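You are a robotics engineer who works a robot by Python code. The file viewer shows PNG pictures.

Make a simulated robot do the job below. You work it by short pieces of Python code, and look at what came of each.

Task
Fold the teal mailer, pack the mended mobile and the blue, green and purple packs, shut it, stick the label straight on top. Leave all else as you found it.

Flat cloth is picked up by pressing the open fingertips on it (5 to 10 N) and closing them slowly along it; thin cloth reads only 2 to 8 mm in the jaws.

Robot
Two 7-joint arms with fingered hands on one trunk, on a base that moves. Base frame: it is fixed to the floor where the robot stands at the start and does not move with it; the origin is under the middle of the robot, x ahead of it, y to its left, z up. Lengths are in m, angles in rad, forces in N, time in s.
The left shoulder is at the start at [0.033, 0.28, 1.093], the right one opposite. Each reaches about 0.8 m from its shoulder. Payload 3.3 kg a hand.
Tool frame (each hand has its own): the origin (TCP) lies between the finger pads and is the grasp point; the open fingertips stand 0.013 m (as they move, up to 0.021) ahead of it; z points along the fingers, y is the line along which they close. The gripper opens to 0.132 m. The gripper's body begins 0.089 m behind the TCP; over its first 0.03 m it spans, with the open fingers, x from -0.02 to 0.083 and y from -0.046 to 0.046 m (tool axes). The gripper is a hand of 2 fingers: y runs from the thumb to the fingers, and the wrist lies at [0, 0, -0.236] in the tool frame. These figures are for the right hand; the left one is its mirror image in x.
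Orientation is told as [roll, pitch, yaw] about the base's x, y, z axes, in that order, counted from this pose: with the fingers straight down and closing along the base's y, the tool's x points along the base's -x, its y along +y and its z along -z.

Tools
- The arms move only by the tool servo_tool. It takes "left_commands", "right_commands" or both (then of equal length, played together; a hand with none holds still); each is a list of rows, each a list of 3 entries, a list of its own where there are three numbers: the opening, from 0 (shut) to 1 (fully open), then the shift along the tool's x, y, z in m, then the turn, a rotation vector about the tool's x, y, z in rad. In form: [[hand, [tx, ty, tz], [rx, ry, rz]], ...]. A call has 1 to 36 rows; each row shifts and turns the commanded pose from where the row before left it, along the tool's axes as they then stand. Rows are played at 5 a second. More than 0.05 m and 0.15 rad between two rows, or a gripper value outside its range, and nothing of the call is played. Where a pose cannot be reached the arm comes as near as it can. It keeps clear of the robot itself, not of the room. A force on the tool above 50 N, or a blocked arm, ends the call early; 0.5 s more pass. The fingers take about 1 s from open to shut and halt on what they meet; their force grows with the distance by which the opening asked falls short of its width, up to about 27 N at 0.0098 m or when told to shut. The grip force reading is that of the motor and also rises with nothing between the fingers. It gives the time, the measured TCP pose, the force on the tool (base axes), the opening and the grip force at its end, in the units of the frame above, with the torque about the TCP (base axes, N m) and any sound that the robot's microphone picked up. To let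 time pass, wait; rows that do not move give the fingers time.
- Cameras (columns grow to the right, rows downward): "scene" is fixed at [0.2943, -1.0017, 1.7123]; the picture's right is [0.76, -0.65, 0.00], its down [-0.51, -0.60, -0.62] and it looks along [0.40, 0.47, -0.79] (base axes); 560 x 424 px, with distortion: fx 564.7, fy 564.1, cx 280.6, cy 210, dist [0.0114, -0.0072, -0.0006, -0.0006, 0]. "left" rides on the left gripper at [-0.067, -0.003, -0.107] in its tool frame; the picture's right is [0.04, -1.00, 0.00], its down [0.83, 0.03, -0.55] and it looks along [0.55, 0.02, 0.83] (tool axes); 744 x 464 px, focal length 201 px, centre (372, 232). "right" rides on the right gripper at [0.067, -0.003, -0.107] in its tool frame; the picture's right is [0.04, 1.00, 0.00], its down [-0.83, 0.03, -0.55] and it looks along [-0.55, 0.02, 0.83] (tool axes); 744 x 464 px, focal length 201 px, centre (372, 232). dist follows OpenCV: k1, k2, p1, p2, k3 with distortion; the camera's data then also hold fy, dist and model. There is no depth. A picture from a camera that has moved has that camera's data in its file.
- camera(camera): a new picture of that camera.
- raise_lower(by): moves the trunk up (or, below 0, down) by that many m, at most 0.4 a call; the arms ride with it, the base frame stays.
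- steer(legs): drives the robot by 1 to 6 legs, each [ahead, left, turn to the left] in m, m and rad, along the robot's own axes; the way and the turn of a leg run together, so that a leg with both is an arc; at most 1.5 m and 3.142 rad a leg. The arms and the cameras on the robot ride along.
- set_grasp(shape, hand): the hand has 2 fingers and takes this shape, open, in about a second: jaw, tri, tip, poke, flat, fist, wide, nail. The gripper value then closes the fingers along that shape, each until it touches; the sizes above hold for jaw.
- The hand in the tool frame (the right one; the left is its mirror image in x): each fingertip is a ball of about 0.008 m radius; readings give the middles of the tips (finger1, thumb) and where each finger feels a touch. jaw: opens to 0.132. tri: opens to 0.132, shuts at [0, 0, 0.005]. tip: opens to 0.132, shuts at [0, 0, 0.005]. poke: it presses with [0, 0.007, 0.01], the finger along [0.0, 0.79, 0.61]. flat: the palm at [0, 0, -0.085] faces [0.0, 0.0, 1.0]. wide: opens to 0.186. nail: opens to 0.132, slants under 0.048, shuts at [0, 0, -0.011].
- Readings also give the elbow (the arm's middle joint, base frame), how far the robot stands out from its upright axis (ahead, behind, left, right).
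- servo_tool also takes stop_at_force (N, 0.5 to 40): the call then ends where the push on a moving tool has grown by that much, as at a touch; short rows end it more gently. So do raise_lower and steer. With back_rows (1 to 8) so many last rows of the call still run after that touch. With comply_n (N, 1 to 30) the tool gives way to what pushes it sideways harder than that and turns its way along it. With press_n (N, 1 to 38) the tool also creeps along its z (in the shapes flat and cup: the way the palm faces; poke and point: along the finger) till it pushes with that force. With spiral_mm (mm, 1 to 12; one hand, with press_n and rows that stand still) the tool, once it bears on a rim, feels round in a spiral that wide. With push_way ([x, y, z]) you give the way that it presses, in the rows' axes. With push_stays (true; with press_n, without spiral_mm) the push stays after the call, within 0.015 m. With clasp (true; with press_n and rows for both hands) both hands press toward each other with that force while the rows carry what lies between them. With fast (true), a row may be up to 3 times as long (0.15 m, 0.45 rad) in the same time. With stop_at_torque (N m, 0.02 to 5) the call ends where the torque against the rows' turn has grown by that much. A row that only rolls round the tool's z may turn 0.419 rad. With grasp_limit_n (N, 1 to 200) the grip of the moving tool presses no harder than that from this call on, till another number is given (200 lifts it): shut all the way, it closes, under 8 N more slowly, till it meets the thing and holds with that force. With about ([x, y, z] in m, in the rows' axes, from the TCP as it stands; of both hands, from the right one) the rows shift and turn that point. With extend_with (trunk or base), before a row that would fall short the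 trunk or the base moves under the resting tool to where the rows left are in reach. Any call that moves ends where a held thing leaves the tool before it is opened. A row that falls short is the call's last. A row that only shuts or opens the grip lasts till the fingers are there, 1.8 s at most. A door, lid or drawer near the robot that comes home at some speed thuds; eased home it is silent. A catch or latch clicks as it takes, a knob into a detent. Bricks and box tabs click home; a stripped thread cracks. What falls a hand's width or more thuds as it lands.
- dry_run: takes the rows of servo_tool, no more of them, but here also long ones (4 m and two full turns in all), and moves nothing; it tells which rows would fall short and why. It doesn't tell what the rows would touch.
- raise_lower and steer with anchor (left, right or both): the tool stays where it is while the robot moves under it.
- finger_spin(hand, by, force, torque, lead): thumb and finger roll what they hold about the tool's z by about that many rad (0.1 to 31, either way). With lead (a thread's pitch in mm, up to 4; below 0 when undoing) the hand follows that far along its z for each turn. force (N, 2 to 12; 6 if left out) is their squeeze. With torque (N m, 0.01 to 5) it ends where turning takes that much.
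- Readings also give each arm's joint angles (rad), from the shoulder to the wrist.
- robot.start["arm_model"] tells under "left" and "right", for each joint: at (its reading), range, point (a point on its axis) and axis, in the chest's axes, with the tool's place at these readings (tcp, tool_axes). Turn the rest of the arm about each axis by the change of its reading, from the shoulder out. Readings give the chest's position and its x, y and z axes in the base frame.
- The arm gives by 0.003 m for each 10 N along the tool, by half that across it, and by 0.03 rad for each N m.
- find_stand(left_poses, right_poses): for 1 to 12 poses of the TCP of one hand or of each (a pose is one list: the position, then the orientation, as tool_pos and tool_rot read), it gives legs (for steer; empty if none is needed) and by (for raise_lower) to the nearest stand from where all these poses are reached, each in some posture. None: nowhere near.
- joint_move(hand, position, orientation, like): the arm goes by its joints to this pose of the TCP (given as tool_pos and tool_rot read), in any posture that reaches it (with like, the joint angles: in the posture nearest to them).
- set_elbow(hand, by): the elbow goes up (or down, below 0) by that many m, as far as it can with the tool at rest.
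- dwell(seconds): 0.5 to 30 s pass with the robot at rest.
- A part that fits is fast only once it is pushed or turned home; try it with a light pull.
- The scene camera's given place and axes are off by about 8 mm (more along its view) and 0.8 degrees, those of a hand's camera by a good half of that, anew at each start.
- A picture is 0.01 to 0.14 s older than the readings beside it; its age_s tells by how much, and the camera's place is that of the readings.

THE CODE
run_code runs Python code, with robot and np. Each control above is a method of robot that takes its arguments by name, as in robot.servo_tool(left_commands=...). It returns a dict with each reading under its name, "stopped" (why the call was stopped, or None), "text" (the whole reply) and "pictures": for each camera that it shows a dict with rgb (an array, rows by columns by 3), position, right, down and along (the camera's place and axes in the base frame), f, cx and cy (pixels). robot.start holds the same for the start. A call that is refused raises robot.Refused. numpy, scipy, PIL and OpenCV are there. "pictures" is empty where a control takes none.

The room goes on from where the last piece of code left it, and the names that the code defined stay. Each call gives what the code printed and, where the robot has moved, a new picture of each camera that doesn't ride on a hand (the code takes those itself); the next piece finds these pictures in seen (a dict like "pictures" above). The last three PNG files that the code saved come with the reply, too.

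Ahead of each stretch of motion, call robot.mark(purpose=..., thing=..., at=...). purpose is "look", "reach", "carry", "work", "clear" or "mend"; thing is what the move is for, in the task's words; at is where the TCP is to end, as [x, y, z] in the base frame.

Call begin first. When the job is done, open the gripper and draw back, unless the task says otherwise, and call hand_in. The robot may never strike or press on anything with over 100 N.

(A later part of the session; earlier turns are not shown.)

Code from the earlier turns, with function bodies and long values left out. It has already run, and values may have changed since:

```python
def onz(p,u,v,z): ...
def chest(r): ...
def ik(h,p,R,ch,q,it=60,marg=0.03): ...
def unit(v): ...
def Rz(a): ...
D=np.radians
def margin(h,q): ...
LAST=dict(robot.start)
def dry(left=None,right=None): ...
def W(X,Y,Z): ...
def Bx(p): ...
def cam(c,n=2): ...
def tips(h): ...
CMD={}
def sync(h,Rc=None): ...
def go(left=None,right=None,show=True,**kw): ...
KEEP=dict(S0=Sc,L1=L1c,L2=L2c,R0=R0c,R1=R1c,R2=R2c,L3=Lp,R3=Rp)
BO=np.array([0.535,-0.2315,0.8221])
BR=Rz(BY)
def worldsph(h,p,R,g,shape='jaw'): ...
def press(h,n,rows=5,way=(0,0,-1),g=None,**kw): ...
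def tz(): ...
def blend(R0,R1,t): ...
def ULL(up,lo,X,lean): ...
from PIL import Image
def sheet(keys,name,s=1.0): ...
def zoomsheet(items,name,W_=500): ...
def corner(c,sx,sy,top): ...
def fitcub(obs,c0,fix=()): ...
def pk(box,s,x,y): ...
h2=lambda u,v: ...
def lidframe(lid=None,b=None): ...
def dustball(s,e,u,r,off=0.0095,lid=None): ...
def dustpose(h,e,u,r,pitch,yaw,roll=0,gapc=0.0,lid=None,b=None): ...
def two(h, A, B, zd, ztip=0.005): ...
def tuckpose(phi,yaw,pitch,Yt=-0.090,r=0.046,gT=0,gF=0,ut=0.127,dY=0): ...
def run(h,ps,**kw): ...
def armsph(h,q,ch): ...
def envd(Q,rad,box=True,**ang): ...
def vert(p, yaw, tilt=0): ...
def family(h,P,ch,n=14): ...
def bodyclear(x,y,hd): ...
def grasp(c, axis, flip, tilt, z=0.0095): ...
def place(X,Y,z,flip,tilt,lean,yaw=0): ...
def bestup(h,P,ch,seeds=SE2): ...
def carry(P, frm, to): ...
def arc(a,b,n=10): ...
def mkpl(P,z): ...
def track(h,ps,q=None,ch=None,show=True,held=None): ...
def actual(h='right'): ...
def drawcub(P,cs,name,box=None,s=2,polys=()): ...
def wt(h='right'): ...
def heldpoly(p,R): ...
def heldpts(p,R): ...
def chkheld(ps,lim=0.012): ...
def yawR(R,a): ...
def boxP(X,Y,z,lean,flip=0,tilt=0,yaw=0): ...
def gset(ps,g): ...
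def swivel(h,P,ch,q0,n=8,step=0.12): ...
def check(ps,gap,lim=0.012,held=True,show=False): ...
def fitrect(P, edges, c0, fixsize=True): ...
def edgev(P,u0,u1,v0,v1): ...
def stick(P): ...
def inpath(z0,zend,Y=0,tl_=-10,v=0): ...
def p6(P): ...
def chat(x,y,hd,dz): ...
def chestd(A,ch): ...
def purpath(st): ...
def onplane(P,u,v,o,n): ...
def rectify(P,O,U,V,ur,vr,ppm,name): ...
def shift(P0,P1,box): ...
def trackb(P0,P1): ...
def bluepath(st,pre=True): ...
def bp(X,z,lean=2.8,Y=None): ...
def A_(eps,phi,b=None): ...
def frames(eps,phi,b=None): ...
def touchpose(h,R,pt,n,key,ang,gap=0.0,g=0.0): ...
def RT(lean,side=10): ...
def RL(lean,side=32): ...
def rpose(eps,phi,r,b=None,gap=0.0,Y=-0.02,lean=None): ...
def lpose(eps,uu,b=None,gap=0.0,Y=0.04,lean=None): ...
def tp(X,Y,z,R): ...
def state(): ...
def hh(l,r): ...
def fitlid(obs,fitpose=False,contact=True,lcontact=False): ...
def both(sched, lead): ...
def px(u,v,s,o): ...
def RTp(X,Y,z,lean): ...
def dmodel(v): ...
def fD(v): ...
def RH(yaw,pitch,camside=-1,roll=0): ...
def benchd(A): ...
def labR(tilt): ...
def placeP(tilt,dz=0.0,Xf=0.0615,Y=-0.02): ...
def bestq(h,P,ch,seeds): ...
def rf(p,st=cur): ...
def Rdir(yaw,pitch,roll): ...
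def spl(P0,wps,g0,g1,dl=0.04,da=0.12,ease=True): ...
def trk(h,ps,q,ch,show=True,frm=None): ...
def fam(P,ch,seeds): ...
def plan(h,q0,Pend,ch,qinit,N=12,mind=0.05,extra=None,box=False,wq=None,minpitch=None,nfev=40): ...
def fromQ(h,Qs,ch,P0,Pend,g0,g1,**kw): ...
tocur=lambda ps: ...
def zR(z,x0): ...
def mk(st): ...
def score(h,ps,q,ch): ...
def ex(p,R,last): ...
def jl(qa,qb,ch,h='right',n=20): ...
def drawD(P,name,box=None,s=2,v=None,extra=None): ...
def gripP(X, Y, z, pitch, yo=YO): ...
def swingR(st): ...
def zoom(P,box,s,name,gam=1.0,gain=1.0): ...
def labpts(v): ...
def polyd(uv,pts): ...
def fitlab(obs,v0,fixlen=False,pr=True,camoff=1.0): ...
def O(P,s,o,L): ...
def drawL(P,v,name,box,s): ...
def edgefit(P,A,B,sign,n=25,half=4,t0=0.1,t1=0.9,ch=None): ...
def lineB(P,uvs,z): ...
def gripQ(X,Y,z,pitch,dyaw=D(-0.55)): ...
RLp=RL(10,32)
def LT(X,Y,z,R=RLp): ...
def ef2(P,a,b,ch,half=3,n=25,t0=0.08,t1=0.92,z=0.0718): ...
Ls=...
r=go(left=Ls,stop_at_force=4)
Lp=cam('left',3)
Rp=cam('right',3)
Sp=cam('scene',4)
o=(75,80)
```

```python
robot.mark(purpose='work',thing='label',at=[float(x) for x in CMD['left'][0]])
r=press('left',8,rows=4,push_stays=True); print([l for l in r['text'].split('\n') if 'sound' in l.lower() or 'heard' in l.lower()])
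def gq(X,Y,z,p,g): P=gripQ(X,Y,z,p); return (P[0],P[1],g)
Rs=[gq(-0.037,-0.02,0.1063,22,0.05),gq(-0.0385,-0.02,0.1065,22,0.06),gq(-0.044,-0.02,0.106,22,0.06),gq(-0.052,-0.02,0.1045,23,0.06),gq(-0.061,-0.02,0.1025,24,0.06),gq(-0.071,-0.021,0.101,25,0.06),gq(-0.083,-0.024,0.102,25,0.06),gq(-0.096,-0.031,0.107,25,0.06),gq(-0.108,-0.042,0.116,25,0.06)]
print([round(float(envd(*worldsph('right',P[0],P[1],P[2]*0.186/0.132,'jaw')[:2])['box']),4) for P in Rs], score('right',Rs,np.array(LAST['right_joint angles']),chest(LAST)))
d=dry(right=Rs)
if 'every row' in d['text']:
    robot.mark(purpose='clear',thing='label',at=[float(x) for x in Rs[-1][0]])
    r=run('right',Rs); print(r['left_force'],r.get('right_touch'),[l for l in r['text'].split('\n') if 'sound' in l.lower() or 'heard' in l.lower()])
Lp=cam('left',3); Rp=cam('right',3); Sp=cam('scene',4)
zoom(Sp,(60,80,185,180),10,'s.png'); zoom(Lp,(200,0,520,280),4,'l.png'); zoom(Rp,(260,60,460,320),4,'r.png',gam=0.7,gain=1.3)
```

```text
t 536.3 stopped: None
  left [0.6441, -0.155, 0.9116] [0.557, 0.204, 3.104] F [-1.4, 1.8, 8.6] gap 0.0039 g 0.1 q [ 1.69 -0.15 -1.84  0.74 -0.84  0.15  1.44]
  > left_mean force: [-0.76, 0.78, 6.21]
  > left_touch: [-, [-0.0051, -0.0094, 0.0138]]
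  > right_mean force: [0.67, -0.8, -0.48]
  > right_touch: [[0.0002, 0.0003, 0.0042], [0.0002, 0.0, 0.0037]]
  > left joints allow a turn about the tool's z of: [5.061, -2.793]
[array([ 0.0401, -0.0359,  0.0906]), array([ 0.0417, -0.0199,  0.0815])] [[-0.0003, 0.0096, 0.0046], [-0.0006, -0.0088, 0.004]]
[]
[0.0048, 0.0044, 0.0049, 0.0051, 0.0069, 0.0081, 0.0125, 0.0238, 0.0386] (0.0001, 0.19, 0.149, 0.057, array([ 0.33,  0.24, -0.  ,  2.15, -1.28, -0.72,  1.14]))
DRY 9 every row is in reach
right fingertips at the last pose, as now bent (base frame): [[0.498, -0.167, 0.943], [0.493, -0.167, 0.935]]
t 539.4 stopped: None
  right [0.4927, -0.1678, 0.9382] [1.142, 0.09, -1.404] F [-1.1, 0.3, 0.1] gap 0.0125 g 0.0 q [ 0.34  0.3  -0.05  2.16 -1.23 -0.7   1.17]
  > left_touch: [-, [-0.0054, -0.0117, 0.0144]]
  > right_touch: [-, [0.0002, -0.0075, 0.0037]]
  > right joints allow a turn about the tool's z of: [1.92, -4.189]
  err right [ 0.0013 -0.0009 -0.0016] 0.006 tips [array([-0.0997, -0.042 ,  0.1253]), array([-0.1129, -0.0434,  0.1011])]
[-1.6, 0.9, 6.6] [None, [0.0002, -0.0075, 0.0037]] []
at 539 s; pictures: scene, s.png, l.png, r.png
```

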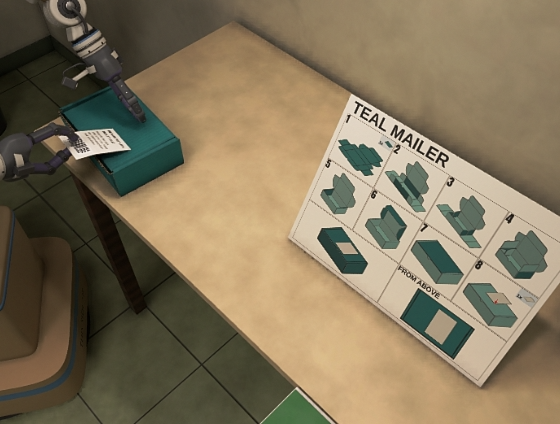

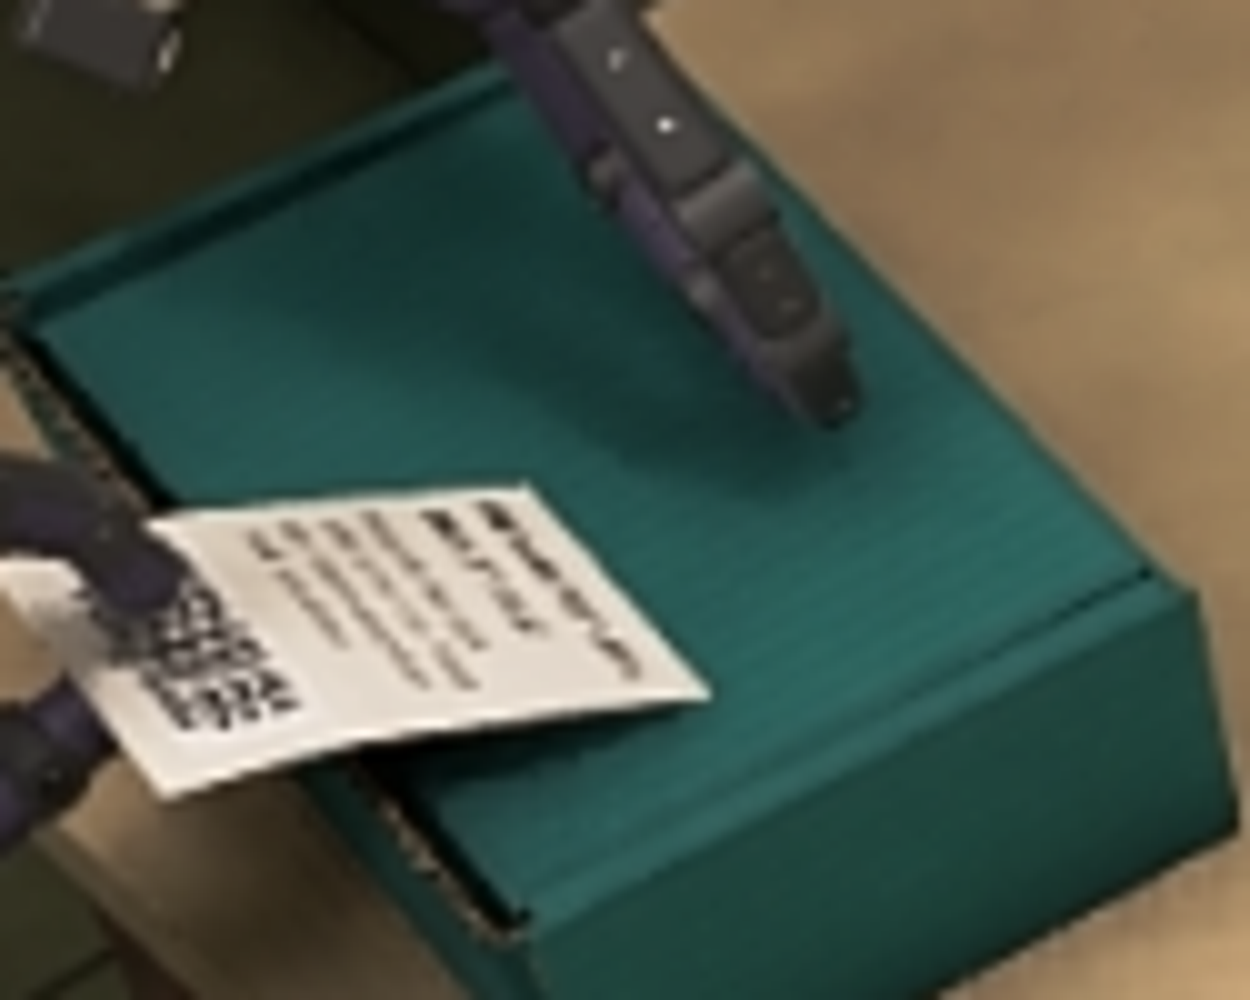

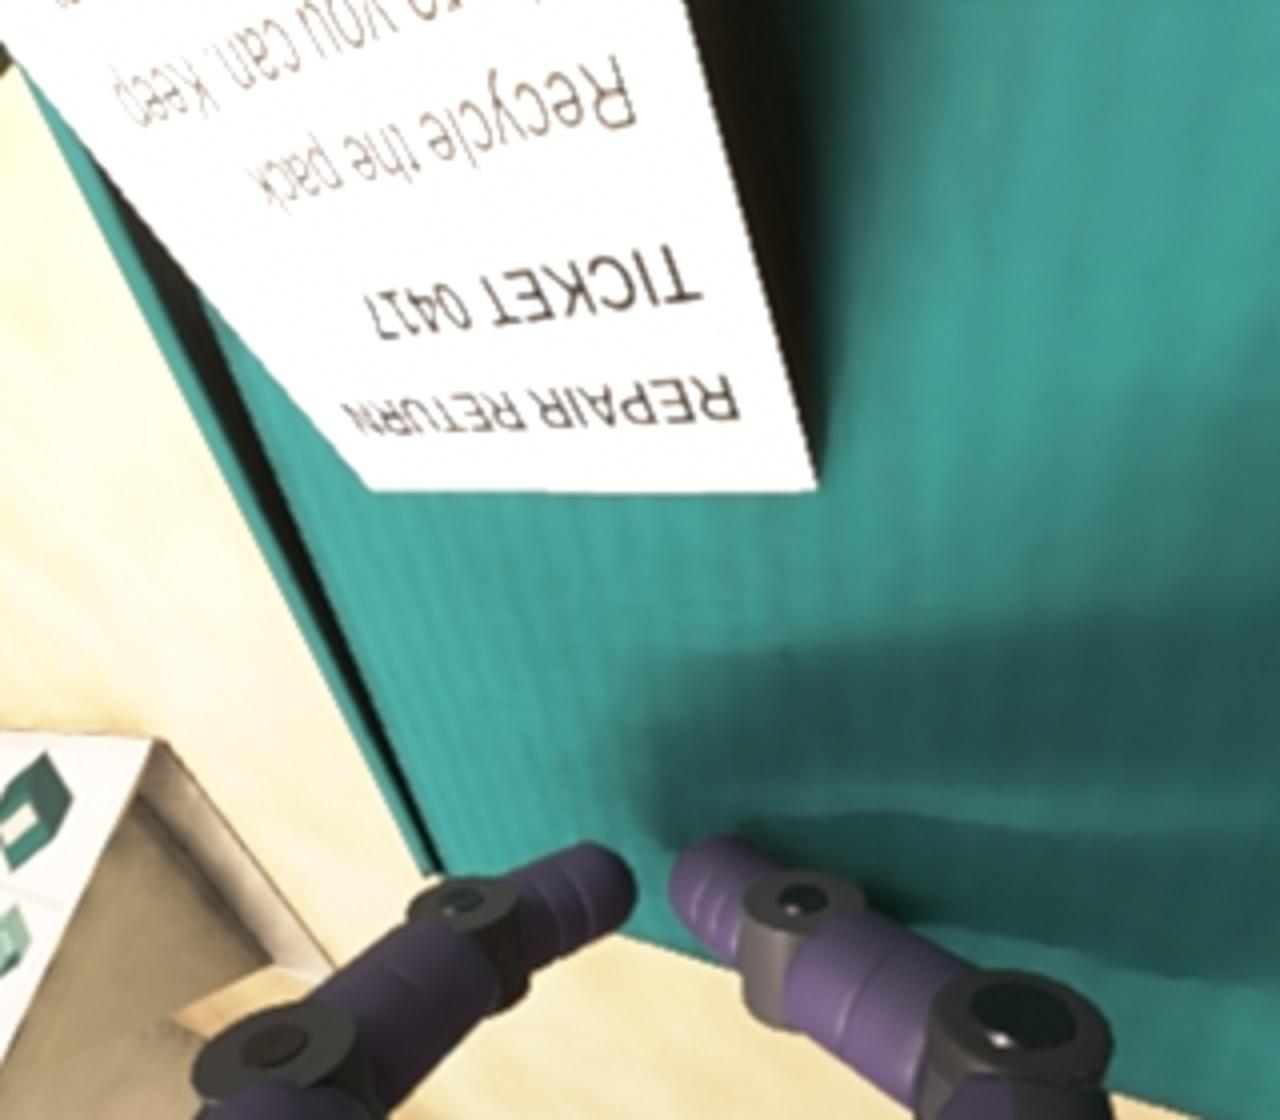

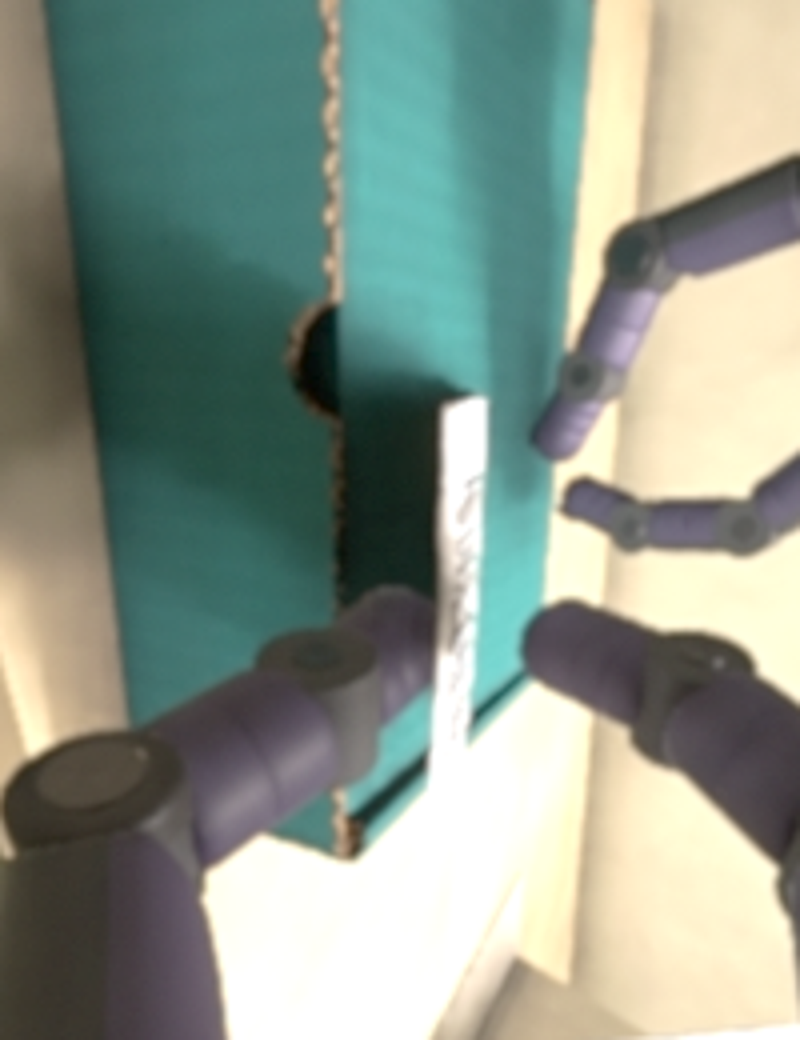

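```python
KEEP['L11']=Lp; KEEP['R27']=Rp; KEEP['S11']=Sp
print(r['text'][-300:])
obsL=O(Sp,10,(60,80),[('nr',165,800),('R',340,748),('R',520,718),('fr',712,697),('fl',528,483),('L',340,497),('L',150,522),('N',20,610),('N',95,708)])
obsL+=O(Lp,4,(200,0),[('fr',372,490),('fl',818,491),('L',687,0),('L',760,260),('R',10,50),('R',200,290)])
obsL+=O(Rp,4,(260,60),[('nl',440,404),('fl',487,397)])
LV3=fitlab(obsL,[-0.118,-0.042,0.113,8,0,20,22,22,0.038,0.038,0.038,0.0765],fixlen=True)
drawL(Sp,LV3,'s.png',(45,80,185,180),9); drawL(Rp,LV3,'r.png',(260,60,460,320),4)
Lf,Rt=labpts(LV3); tq=tips('right')[1]; ax_=unit((Lf[1]+Rt[1]-Lf[0]-Rt[0])/2); print('thumb along/lateral/normal',(tq-LV3[:3])@ax_,(tq-LV3[:3])@unit(Lf[0]-Rt[0]),(tq-LV3[:3])@np.cross(ax_,unit(Lf[0]-Rt[0])))
```

```text
out the tool's z of: [1.92, -4.189]
trunk travel left (down, up): [-0.45, 0.311]
robot x, y, heading: [0.1388, 0.1638, -0.509]
stands out: [0.611, 0.31, 0.338, 0.426]
chest position: [0.152, 0.1598, 1.1689]
chest axes: [[0.8712, -0.4895, -0.0364], [0.4898, 0.8718, 0.0009], [0.0313, -0.0186, 0.9993]]
{'X': -0.1193, 'Y': -0.0422, 'z': 0.1082, 'yaw': 0.2777, 'roll': 0.0014, 'a1': 12.6198, 'a2': 22.1544, 'a3': 25.9571, 'l1': 0.038, 'l2': 0.038, 'l3': 0.038, 'w': 0.0765} off [-0.5  0.7  0.6  0.2  5.5  2. ] 
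res [-0.1  0.1  0.1  0.3  0.4 -0.5  0.3 -0.2  0.  -0.4 -0.4 -0.3 -0.3 -0.3  0.3  0.3  0.3 -0.8 -0.2  0.4  0.1  0.2 -0.7 -0.7 -0.3  0.4  0.3  0.1  2.7  1.  -0.1
 -0.1 -0.1 -0. ] 
far [-0.0131 -0.0035  0.069 ] [-0.0127 -0.08    0.069 ] near [-0.1195 -0.004   0.1082] [-0.1191 -0.0805  0.1082]
thumb along/lateral/normal 0.007768743165335622 -0.0012042537124880232 -0.005564828439323151
at 539 s; pictures: s.png, r.png
```

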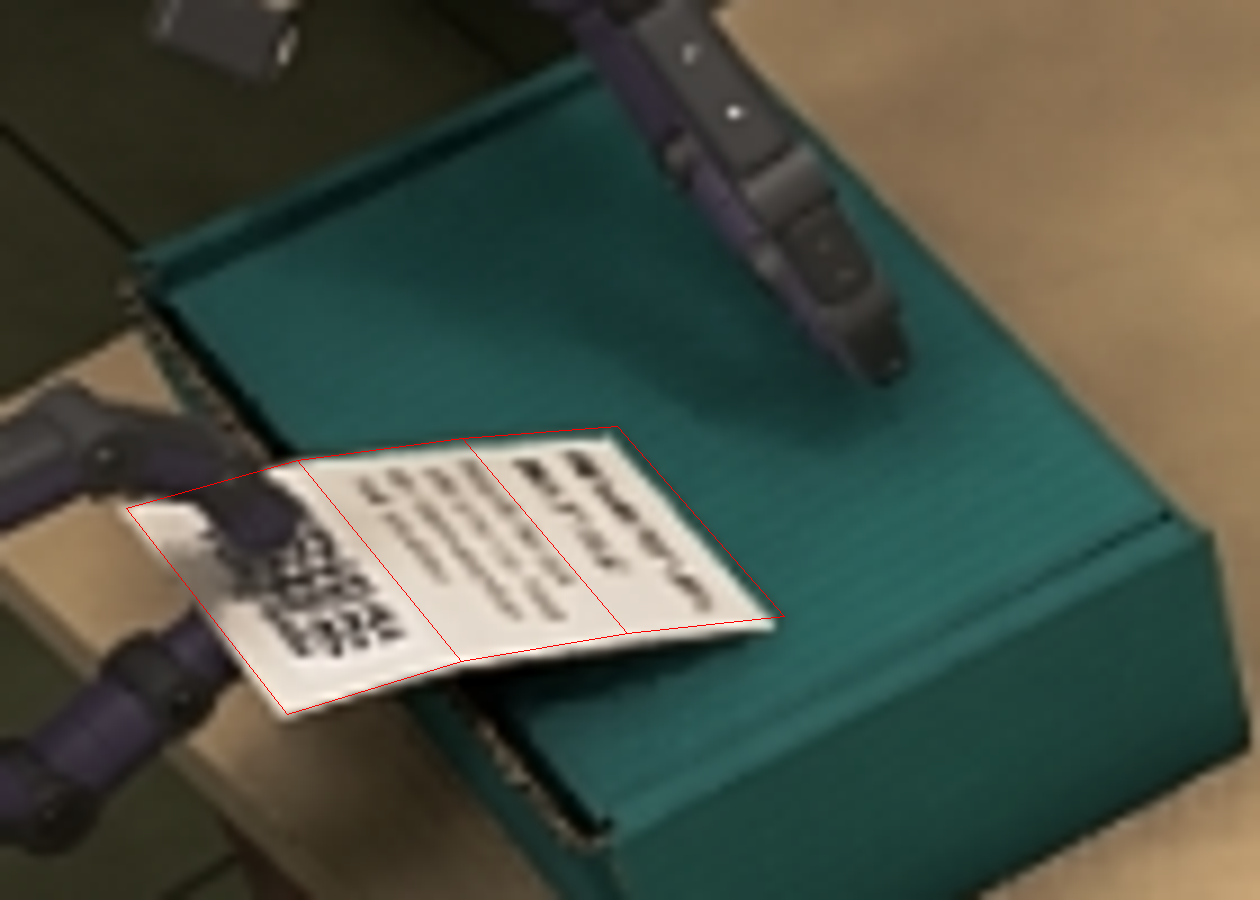

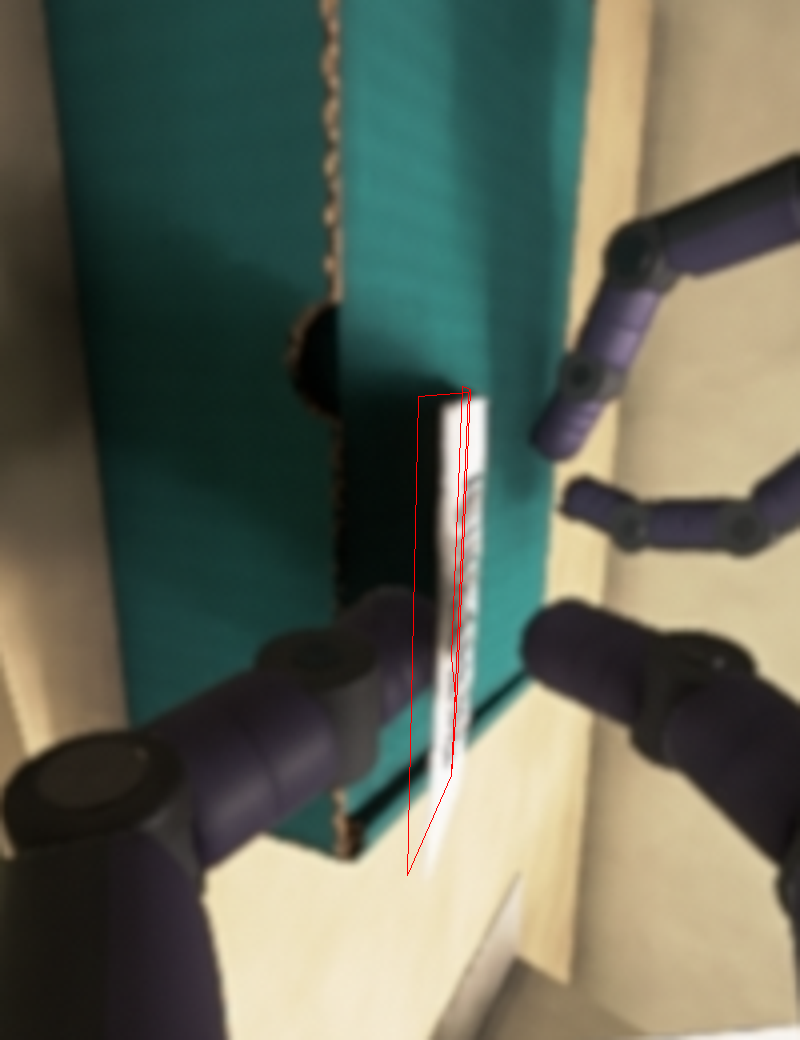

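```python
print(LAST['right_fingertips'],LAST['right_touch'])
qL=np.array(LAST['left_joint angles']); qR=np.array(LAST['right_joint angles']); chc=chest(LAST)
Rlow=gripQ(-0.0376,-0.02,0.0905,42); Ropen=(Rlow[0]+Rlow[1][:,1]*0.0155,Rlow[1],0.025/0.132)
Q,rad,N=worldsph('right',*Rlow,'jaw'); print('low: box clearance',envd(Q,rad)['box'], score('right',[gripQ(-0.03,-0.02,0.135,15),gripQ(-0.035,-0.02,0.105,30),Rlow,gripQ(-0.08,-0.03,0.105,42)],qR,chc))
def RLy(lean,side,yaw): return Rz(D(yaw))@RL(lean,side)
out=[]
for lean in (-10,0,10):
  for side in (25,32,40):
    for yaw in (-45,-30,-15,0,15):
        R=RLy(lean,side,yaw); a=LT(0.002,-0.015,0.081,R); b=LT(0.038,-0.018,0.081,R)
        q,e=ik('left',b[0],R,chc,qL,60)
        out.append((min(hh(a,Rlow)[0],hh(a,Ropen)[0]),lean,side,yaw,round(float(e),4),round(float(q[3]),2),round(float(margin('left',q)),2),hh(a,Ropen)[1:]))
for o_ in sorted(out,reverse=True):
    if o_[4]<1e-3 and o_[5]>0.45: print(o_)
```

```text
[[0.0004, 0.0128, 0.0058], [-0.0005, -0.0147, 0.0039]] [None, [0.0002, -0.0075, 0.0037]]
low: box clearance 0.007986295618684058 (0.0001, 0.03, 0.156, 0.052, array([ 0.83,  0.41, -0.5 ,  1.92, -1.44, -0.7 ,  1.73]))
(0.01, -10, 40, 15, 0.0, 0.67, 0.37, ('Fmid', 'Ftip'))
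(0.002, 0, 32, 15, 0.0001, 0.52, 0.17, ('cam', 'cam'))
(0.001, 0, 40, 15, 0.0, 0.94, 0.41, ('cam', 'cam'))
(-0.001, 0, 40, 0, 0.0001, 0.7, 0.35, ('Fmid', 'Fdist'))
(-0.01, 10, 32, 15, 0.0001, 0.76, 0.2, ('Fprox', 'Fmid'))
(-0.011, 10, 25, 0, 0.0002, 0.5, 0.03, ('Fprox', 'Fmid'))
(-0.012, 10, 40, 15, 0.0, 1.08, 0.38, ('Fmid', 'Fmid'))
(-0.012, 10, 32, 0, 0.0001, 0.75, 0.26, ('Fprox', 'Fmid'))
(-0.014, 10, 40, 0, 0.0, 1.03, 0.44, ('Fmid', 'Fmid'))
(-0.015, 10, 40, -15, 0.0002, 0.83, 0.41, ('Fmid', 'Fdist'))
(-0.016, 10, 32, -15, 0.0001, 0.56, 0.21, ('Fmid', 'Fmid'))
at 539 s; pictures: none, as the robot has not moved
```

```python
p0,R0=CMD['right']
ps=[(p0+BR@np.array([0.001*k,0.0007*k,0.0033*k]),R0,0.06) for k in (1,2,3)]
robot.mark(purpose='mend',thing='label',at=[float(x) for x in gripQ(-0.03,-0.02,0.14,14)[0]])
r=go(right=ps); print(r.get('right_touch'),r['right_fingertips'],r['left_force'])
Lp=cam('left',3); Rp=cam('right',3); Sp=cam('scene',4)
def side(A,B,box,s,name,gam=1,gain=1):
    a=np.hstack([P['rgb'][box[1]:box[3],box[0]:box[2]] for P in (A,B)]); a=(255*np.clip(a/255*gain,0,1)**gam).astype(np.uint8); Image.fromarray(a).resize((a.shape[1]*s,a.shape[0]*s),Image.BICUBIC).save(name)
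side(KEEP['S11'],Sp,(50,110,145,175),8,'s.png'); side(KEEP['L11'],Lp,(220,0,440,180),3,'l.png',0.8); side(KEEP['R27'],Rp,(330,130,410,300),7,'r.png',0.8)
```

```text
t 540.5 stopped: None
  right [0.495, -0.1648, 0.9492] [1.142, 0.09, -1.402] F [-0.1, 0.6, 1.0] gap 0.012 g 0.0 q [ 0.39  0.36 -0.12  2.18 -1.21 -0.7   1.26]
  > left_touch: [-, [-0.0052, -0.012, 0.0138]]
  > right_touch: [-, [-0.0007, -0.0064, 0.003]]
  > right joints allow a turn about the tool's z of: [1.745, -4.363]
  err right [ 0.0005  0.0001 -0.0005] 0.008 tips [array([-0.0975, -0.0389,  0.1363]), array([-0.1088, -0.039 ,  0.1127])]
[None, [-0.0007, -0.0064, 0.003]] [[0.0004, 0.0128, 0.0058], [0.0004, -0.0134, 0.0056]] [-0.3, 2.4, 7.6]
at 541 s; pictures: scene, s.png, l.png, r.png
```

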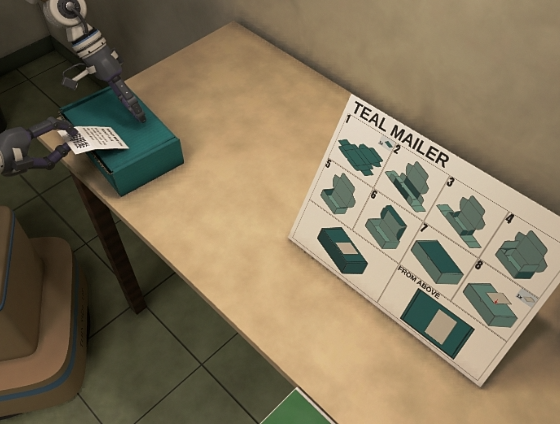

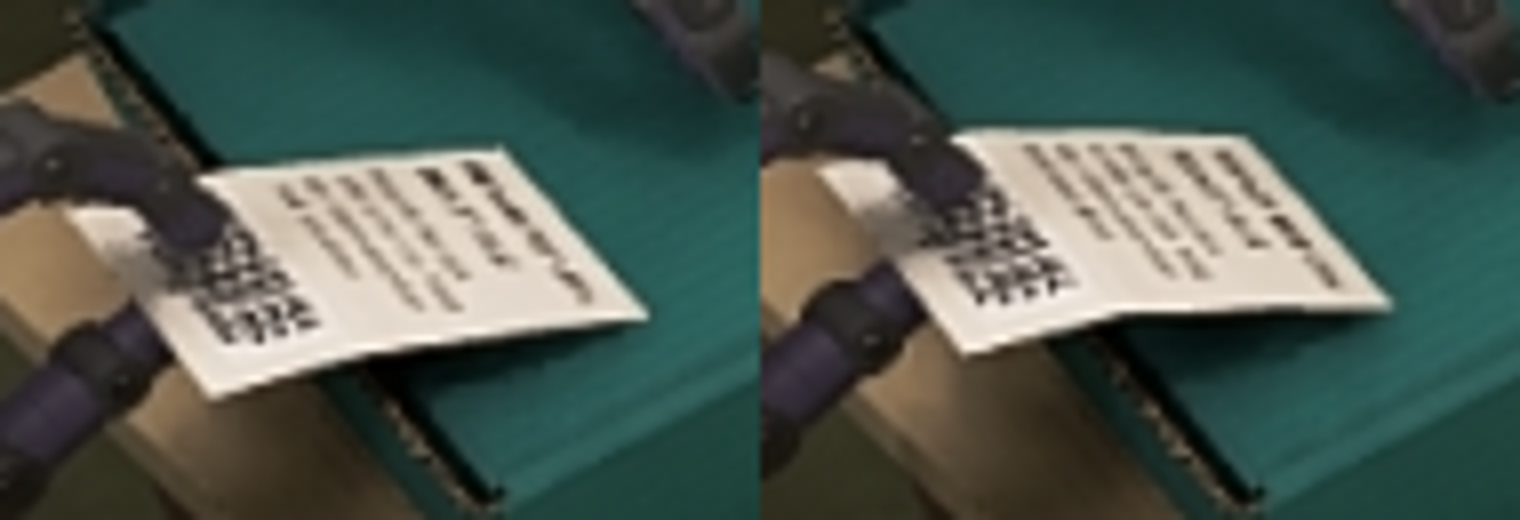

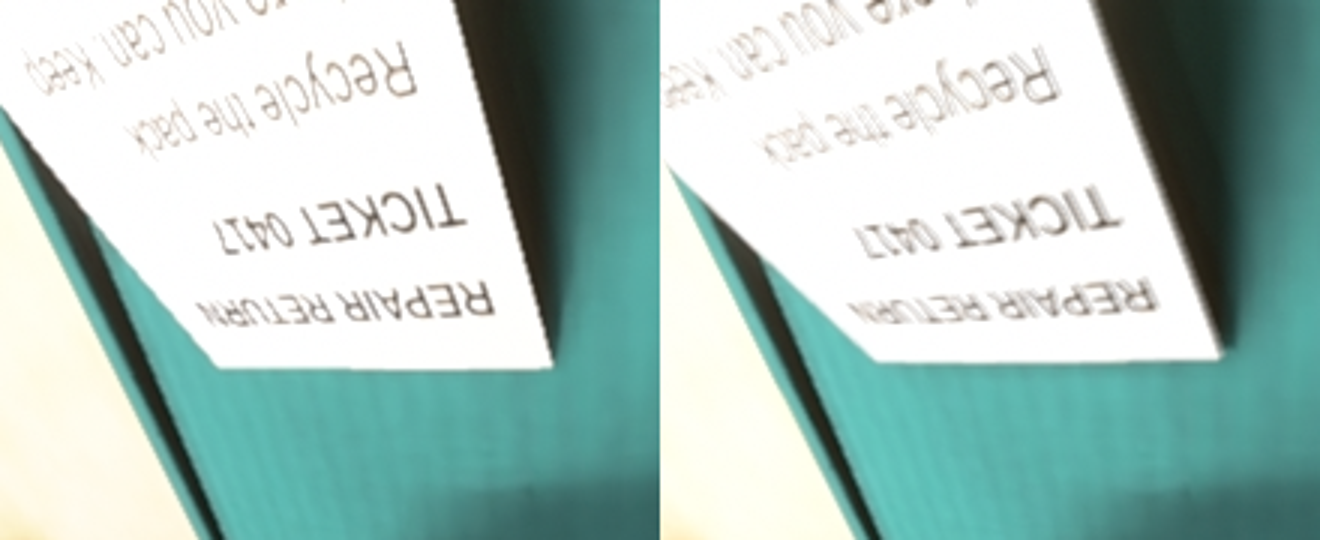

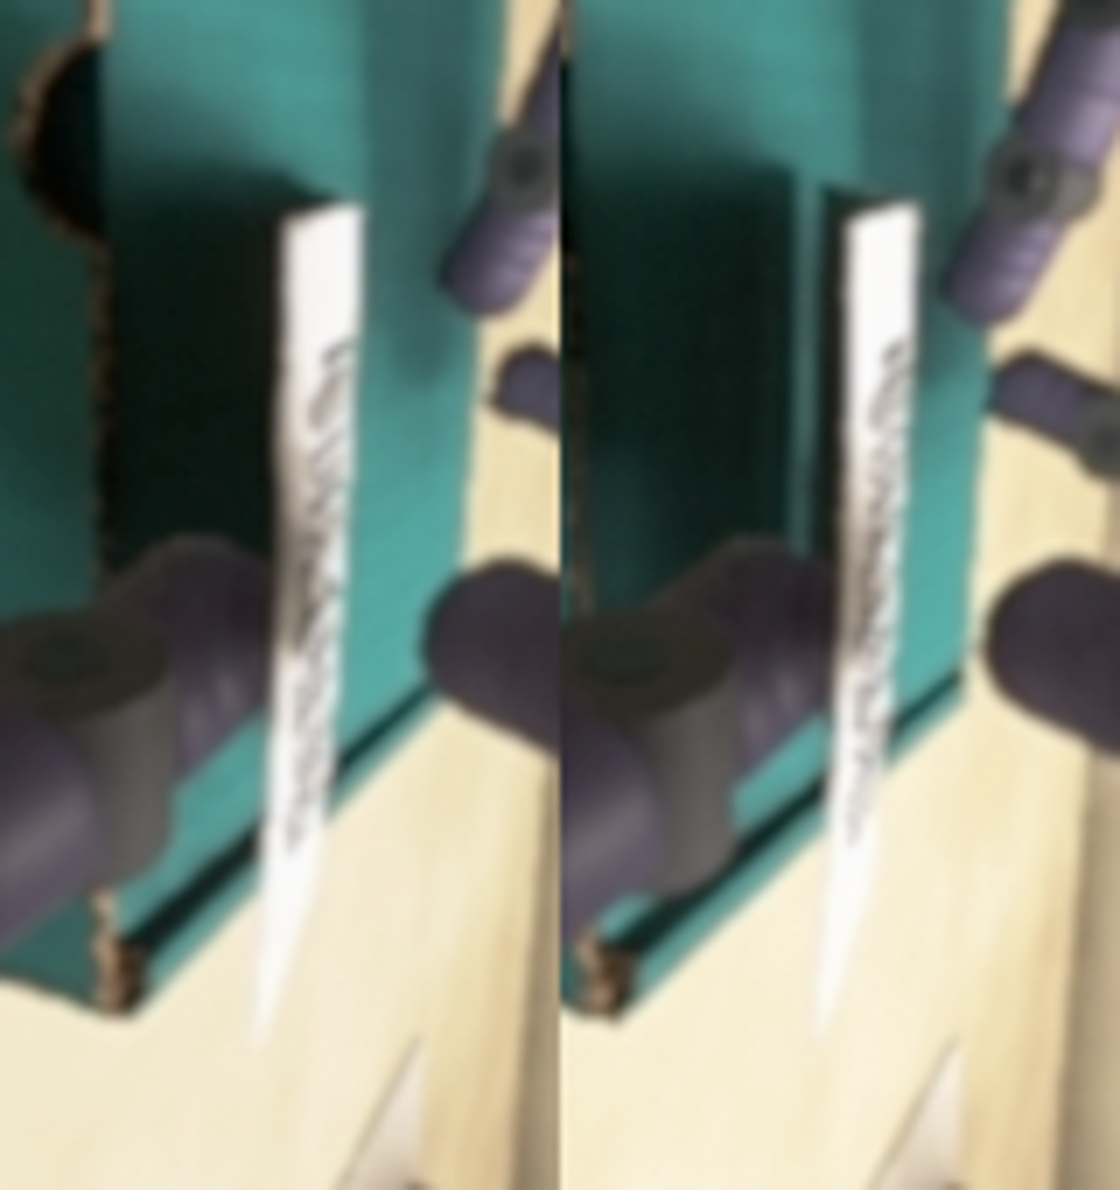

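```python
KEEP['L12']=Lp; KEEP['R28']=Rp; KEEP['S12']=Sp
TH=np.array([0.0004,-0.0134,0.0056]); GO=0.06
def thP(X,Y,z,pitch,dyaw=D(-0.55)):
    R=gripQ(0,0,0,pitch,dyaw)[1]; return W(X,Y,z)-R@TH,R,GO
def j(P): return (P[0],P[1],0.012/0.132)
qL=np.array(LAST['left_joint angles']); qR=np.array(LAST['right_joint angles']); chc=chest(LAST)
for pitch in (25,30,35,40,45):
    zz=0.10
    for it in range(6):
        P=thP(-0.045,-0.02,zz,pitch); zz-=float(envd(*worldsph('right',*j(P),'jaw')[:2])['box'])-0.003
    P=thP(-0.045,-0.02,zz,pitch); out=[]
    for lean in (-10,0,10):
      for sd in (32,40,46):
        for yaw in (-15,0,15,30):
            R=RLy(lean,sd,yaw); a=LT(0.007,-0.014,0.081,R); b=LT(0.036,-0.018,0.081,R); q,e=ik('left',b[0],R,chc,qL,40)
            if e<1e-3 and q[3]>0.5: out.append((hh(a,j(P))[0],lean,sd,yaw,round(float(q[3]),2),round(float(margin('left',q)),2)))
    q,e=ik('right',P[0],P[1],chc,qR,60)
    print(pitch,round(zz,4),q.round(2),sorted(out,reverse=True)[:4],[o for o in out if o[1:4]==(10,32,0)])
```

```text
25 0.0899 [ 0.42  0.16 -0.2   1.89 -0.96 -0.78  0.86] [(0.035, -10, 40, 15, 0.69, 0.37), (0.034, -10, 46, 15, 0.91, 0.51), (0.03, -10, 46, 30, 1.14, 0.54), (0.027, 0, 40, 15, 0.95, 0.42)] [(0.017, 10, 32, 0, 0.77, 0.26)]
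30 0.0864 [ 0.52  0.19 -0.25  1.85 -1.08 -0.82  1.04] [(0.032, -10, 40, 15, 0.69, 0.37), (0.031, -10, 46, 15, 0.91, 0.51), (0.03, -10, 46, 30, 1.14, 0.54), (0.026, 0, 40, 15, 0.95, 0.42)] [(0.016, 10, 32, 0, 0.77, 0.26)]
35 0.0835 [ 0.64  0.22 -0.31  1.8  -1.21 -0.84  1.23] [(0.028, -10, 46, 15, 0.91, 0.51), (0.028, -10, 40, 15, 0.69, 0.37), (0.026, -10, 46, 30, 1.14, 0.54), (0.026, -10, 40, 30, 0.97, 0.45)] [(0.013, 10, 32, 0, 0.77, 0.26)]
40 0.0808 [ 0.74  0.22 -0.37  1.72 -1.33 -0.83  1.39] [(0.025, -10, 46, 15, 0.91, 0.51), (0.024, -10, 40, 15, 0.69, 0.37), (0.023, -10, 46, 30, 1.14, 0.54), (0.022, -10, 40, 30, 0.97, 0.45)] [(0.01, 10, 32, 0, 0.77, 0.26)]
45 0.0784 [ 0.85  0.22 -0.43  1.63 -1.43 -0.81  1.52] [(0.021, -10, 46, 15, 0.91, 0.51), (0.021, -10, 40, 15, 0.69, 0.37), (0.019, -10, 40, 30, 0.97, 0.45), (0.019, -10, 32, 30, 0.54, 0.22)] [(0.005, 10, 32, 0, 0.77, 0.26)]
at 541 s; pictures: none, as the robot has not moved
```

```python
RL2=RLy(0,38,15); sync('left',RLp)
Ls=spl(CMD['left'],[LT(0.043,-0.017,0.097,blend(RLp,RL2,0.1)),LT(0.046,-0.005,0.117,blend(RLp,RL2,0.6)),LT(0.045,0.0,0.125,RL2)],0.03,0.03,dl=0.009,da=0.06)
P0=CMD['right']; Rs=spl(P0,[thP(-0.098,-0.036,0.119,25),thP(-0.07,-0.027,0.122,25),thP(-0.0385,-0.02,0.119,25)],GO,GO,dl=0.011)
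Rs=[(P0[0],P0[1],GO)]+Rs; n=max(len(Ls),len(Rs)); print(len(Ls),len(Rs),[hh(Ls[min(i,len(Ls)-1)],j(Rs[min(i,len(Rs)-1)]))[0] for i in range(n)])
d=dry(Ls,Rs)
if 'every row' in d['text']:
    robot.mark(purpose='mend',thing='label',at=[float(x) for x in Rs[-1][0]])
    r=go(Ls,Rs); print(r.get('right_touch'),r['right_fingertips'])
    Lp=cam('left',3); Rp=cam('right',3); Sp=cam('scene',4)
    tq=tips('right')[1]; LV4=[tq[0]-0.006,tq[1],tq[2]+0.0095,0.25,0,12.6,30,33,0.038,0.038,0.038,0.0765]
    drawL(Sp,LV4,'s.png',(75,80,185,160),12); drawL(Lp,LV4,'l.png',(180,0,500,280),4); drawL(Rp,LV4,'r.png',(280,100,460,320),5)
```

```text
10 10 [0.064, 0.064, 0.062, 0.06, 0.057, 0.056, 0.055, 0.052, 0.05, 0.049]
DRY 10 every row is in reach
left fingertips at the last pose, as now bent (base frame): [[0.652, -0.144, 0.959], [0.649, -0.128, 0.947]]
right fingertips at the last pose, as now bent (base frame): [[0.576, -0.147, 0.965], [0.564, -0.147, 0.941]]
t 544.0 stopped: None
  left [0.6496, -0.1342, 0.9558] [0.66, -0.002, -2.914] F [0.2, -0.8, 0.2] gap 0.004 g 0.0 q [ 1.7   0.06 -1.61  1.02 -0.93  0.01  1.72]
  right [0.567, -0.1483, 0.9558] [1.142, 0.09, -1.402] F [-0.2, 0.6, -0.3] gap 0.0128 g 0.0 q [ 0.54  0.2  -0.25  1.92 -1.06 -0.8   1.06]
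  > right_touch: [-, [0.0002, -0.0071, 0.0028]]
  > left joints allow a turn about the tool's z of: [5.411, -2.443]
  > right joints allow a turn about the tool's z of: [2.094, -4.538]
  err left [-0.0004 -0.0002 -0.0011] 0.005 tips [array([ 0.0478, -0.0144,  0.136 ]), array([0.0439, 0.0005, 0.1228])]
  err right [0.0011 0.0001 0.0003] 0.008 tips [array([-0.0262, -0.0197,  0.1429]), array([-0.0393, -0.0207,  0.1177])]
[None, [0.0002, -0.0071, 0.0028]] [[0.0004, 0.0128, 0.0058], [-0.0002, -0.0156, 0.0045]]
at 544 s; pictures: scene, s.png, l.png, r.png
```

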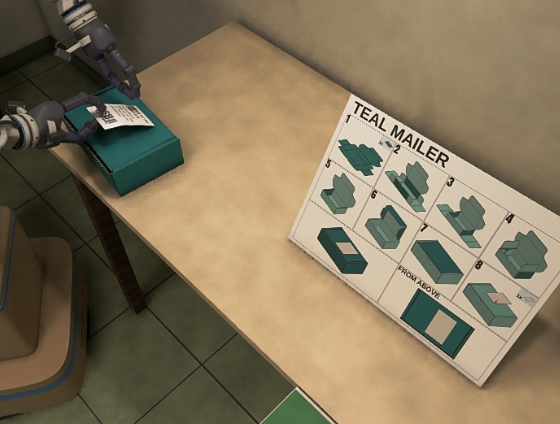

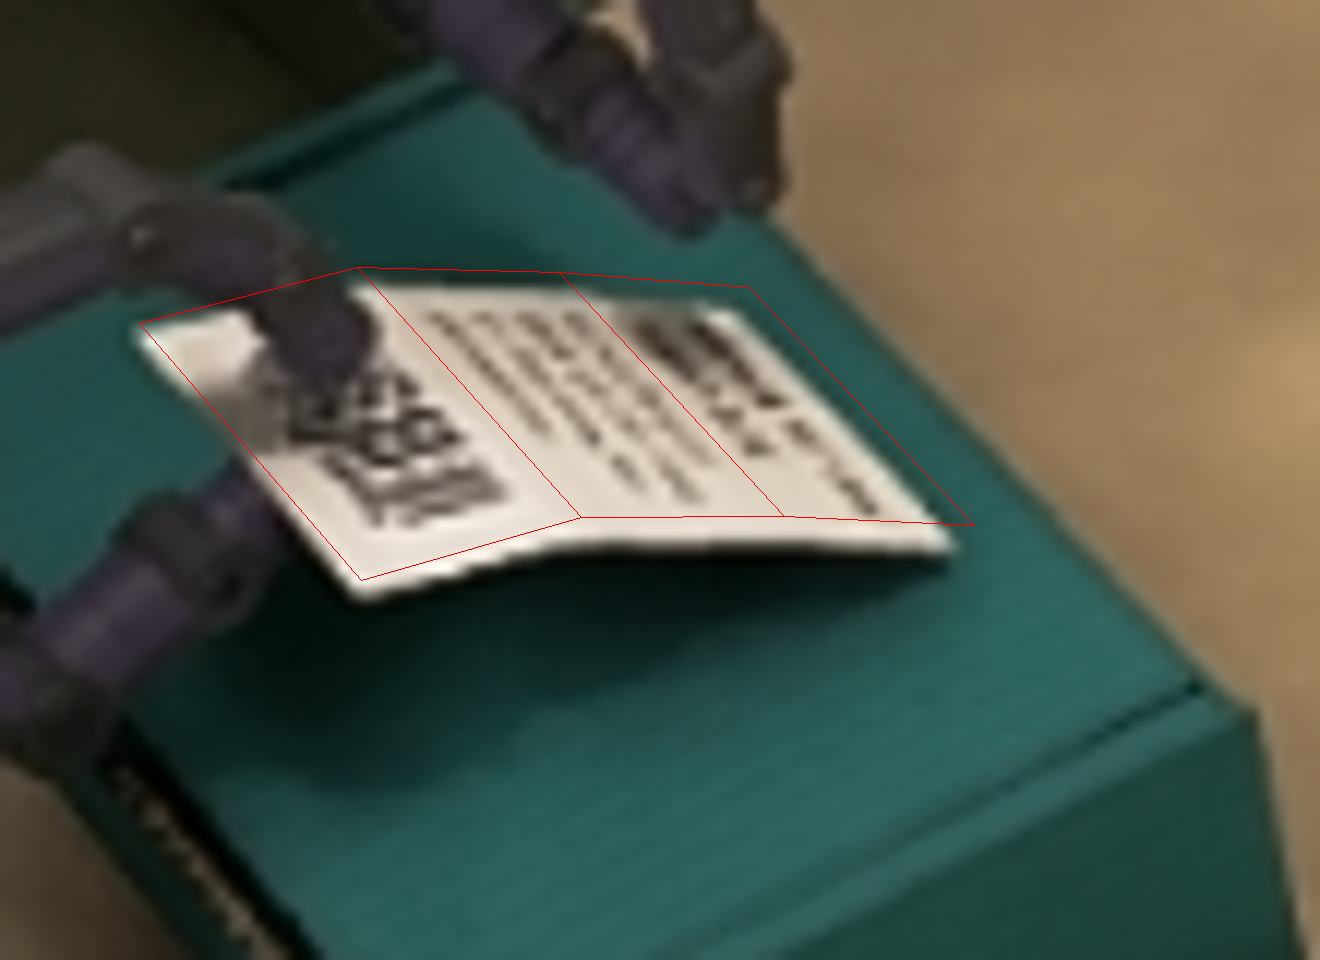

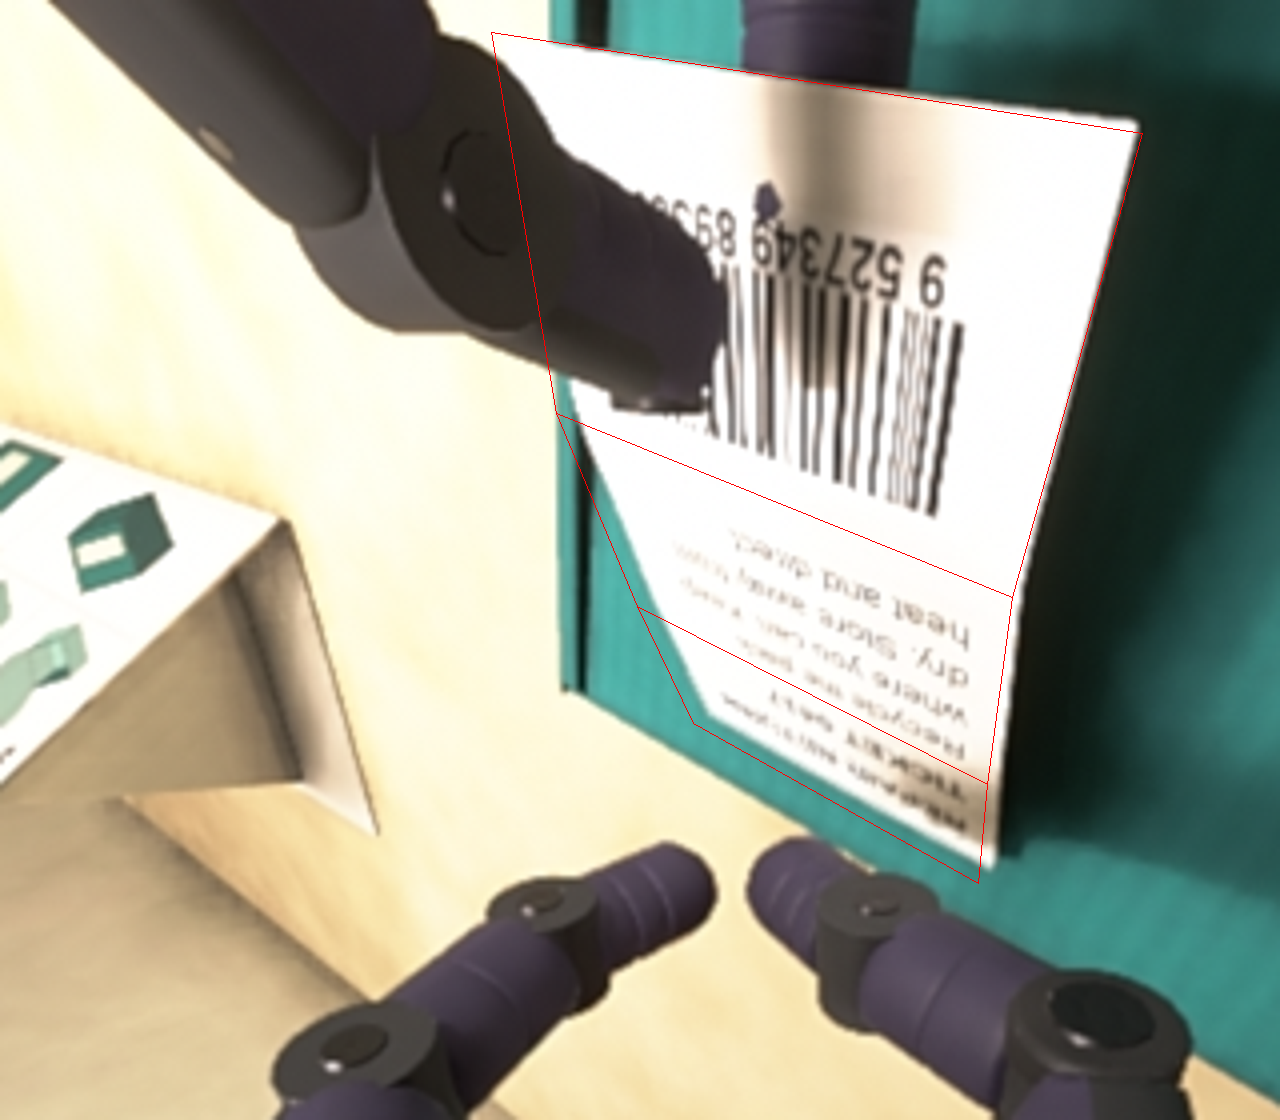

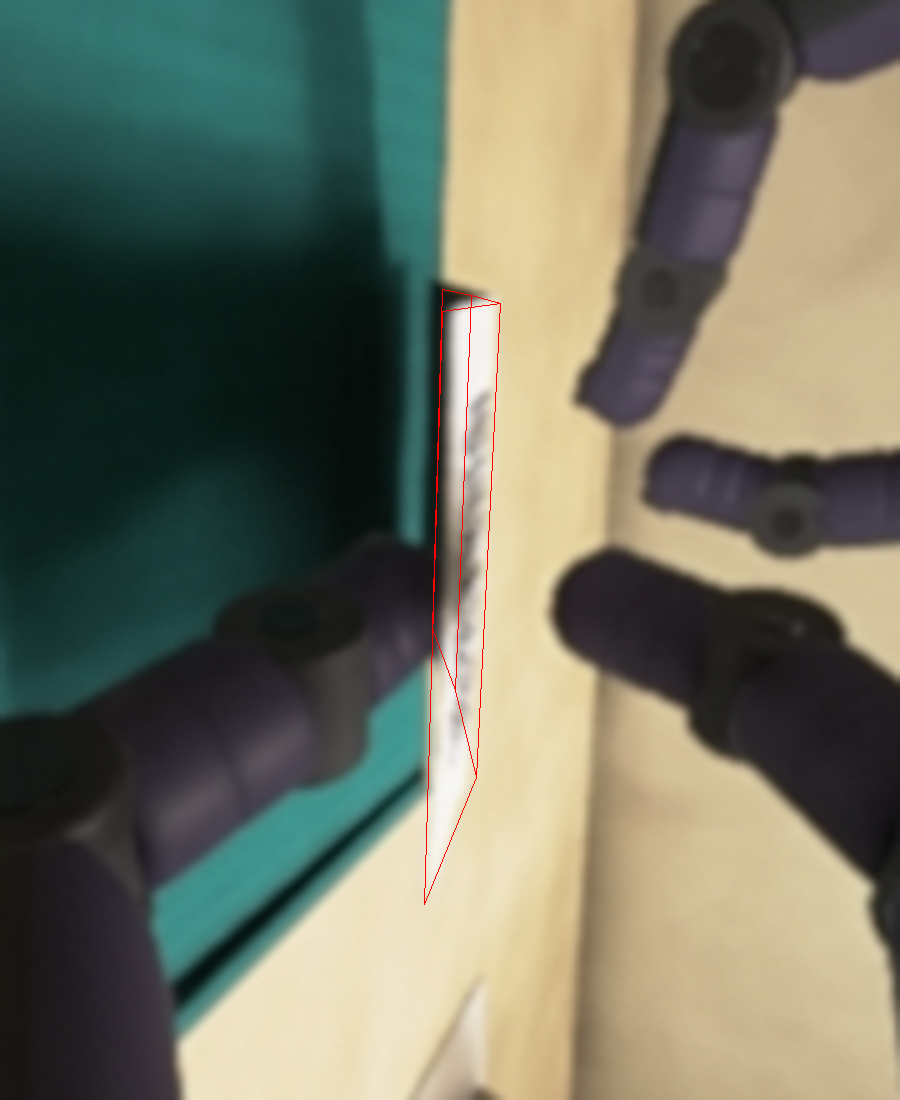

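```python
obsL=O(Sp,12,(75,80),[('nr',362,603),('nl',130,335),('R',560,548),('R',780,550),('fr',958,552),('fl',735,308),('L',560,291),('L',380,284),('N',200,418),('N',300,532),('F',850,432)])
obsL+=O(Lp,4,(180,0),[('nl',1140,120),('N',620,50),('N',950,96),('L',1080,360),('L',1020,600),('L',1005,760),('fl',997,868),('fr',707,714),('F',850,790),('R',640,570),('R',580,420)])
LV5=fitlab(obsL,LV4,fixlen=True); print(tips('right'))
o=(180,0)
print('left: far edge',ef2(Lp,px(707,714,4,o),px(997,868,4,o),[1,0,0],z=0.076),'back edge',ef2(Lp,px(590,695,4,o),px(800,825,4,o),[1,0,0]),ef2(Lp,px(960,920,4,o),px(1275,1110,4,o),[1,0,0],t0=0.7))
```

```text
{'X': -0.0456, 'Y': -0.0215, 'z': 0.1259, 'yaw': 0.7891, 'roll': 0.8395, 'a1': 15.2278, 'a2': 31.2086, 'a3': 34.2021, 'l1': 0.038, 'l2': 0.038, 'l3': 0.038, 'w': 0.0765} off [-0.6  0.4  0.  -0.2] 
res [-0.3 -0.5  0.1  0.1  0.2  0.6  0.4  0.1 -0.2  0.3 -0.4 -0.4  0.2  0.1 -0.1  0.2 -0.   0.3 -0.3 -0.1  0.2 -0.7 -0.7  0.3  1.  -0.1 -0.   0.5 -0.3 -0.3  0.2
  0.  -0.1 -0.1 -0.1 -0.1  0.2] 
far [0.0544 0.0189 0.0754] [ 0.0554 -0.0576  0.0743] near [-0.0462  0.0168  0.1264] [-0.0451 -0.0597  0.1253]
[array([-0.0262, -0.0197,  0.1429]), array([-0.0393, -0.0207,  0.1177])]
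left: far edge (array([ 0.0547, -0.0209,  0.076 ]), 0.21, 19) back edge (array([ 0.0726, -0.0657,  0.0718]), 0.19, 23) (array([0.072 , 0.0741, 0.0718]), 0.13, 18)
at 544 s; pictures: none, as the robot has not moved
```

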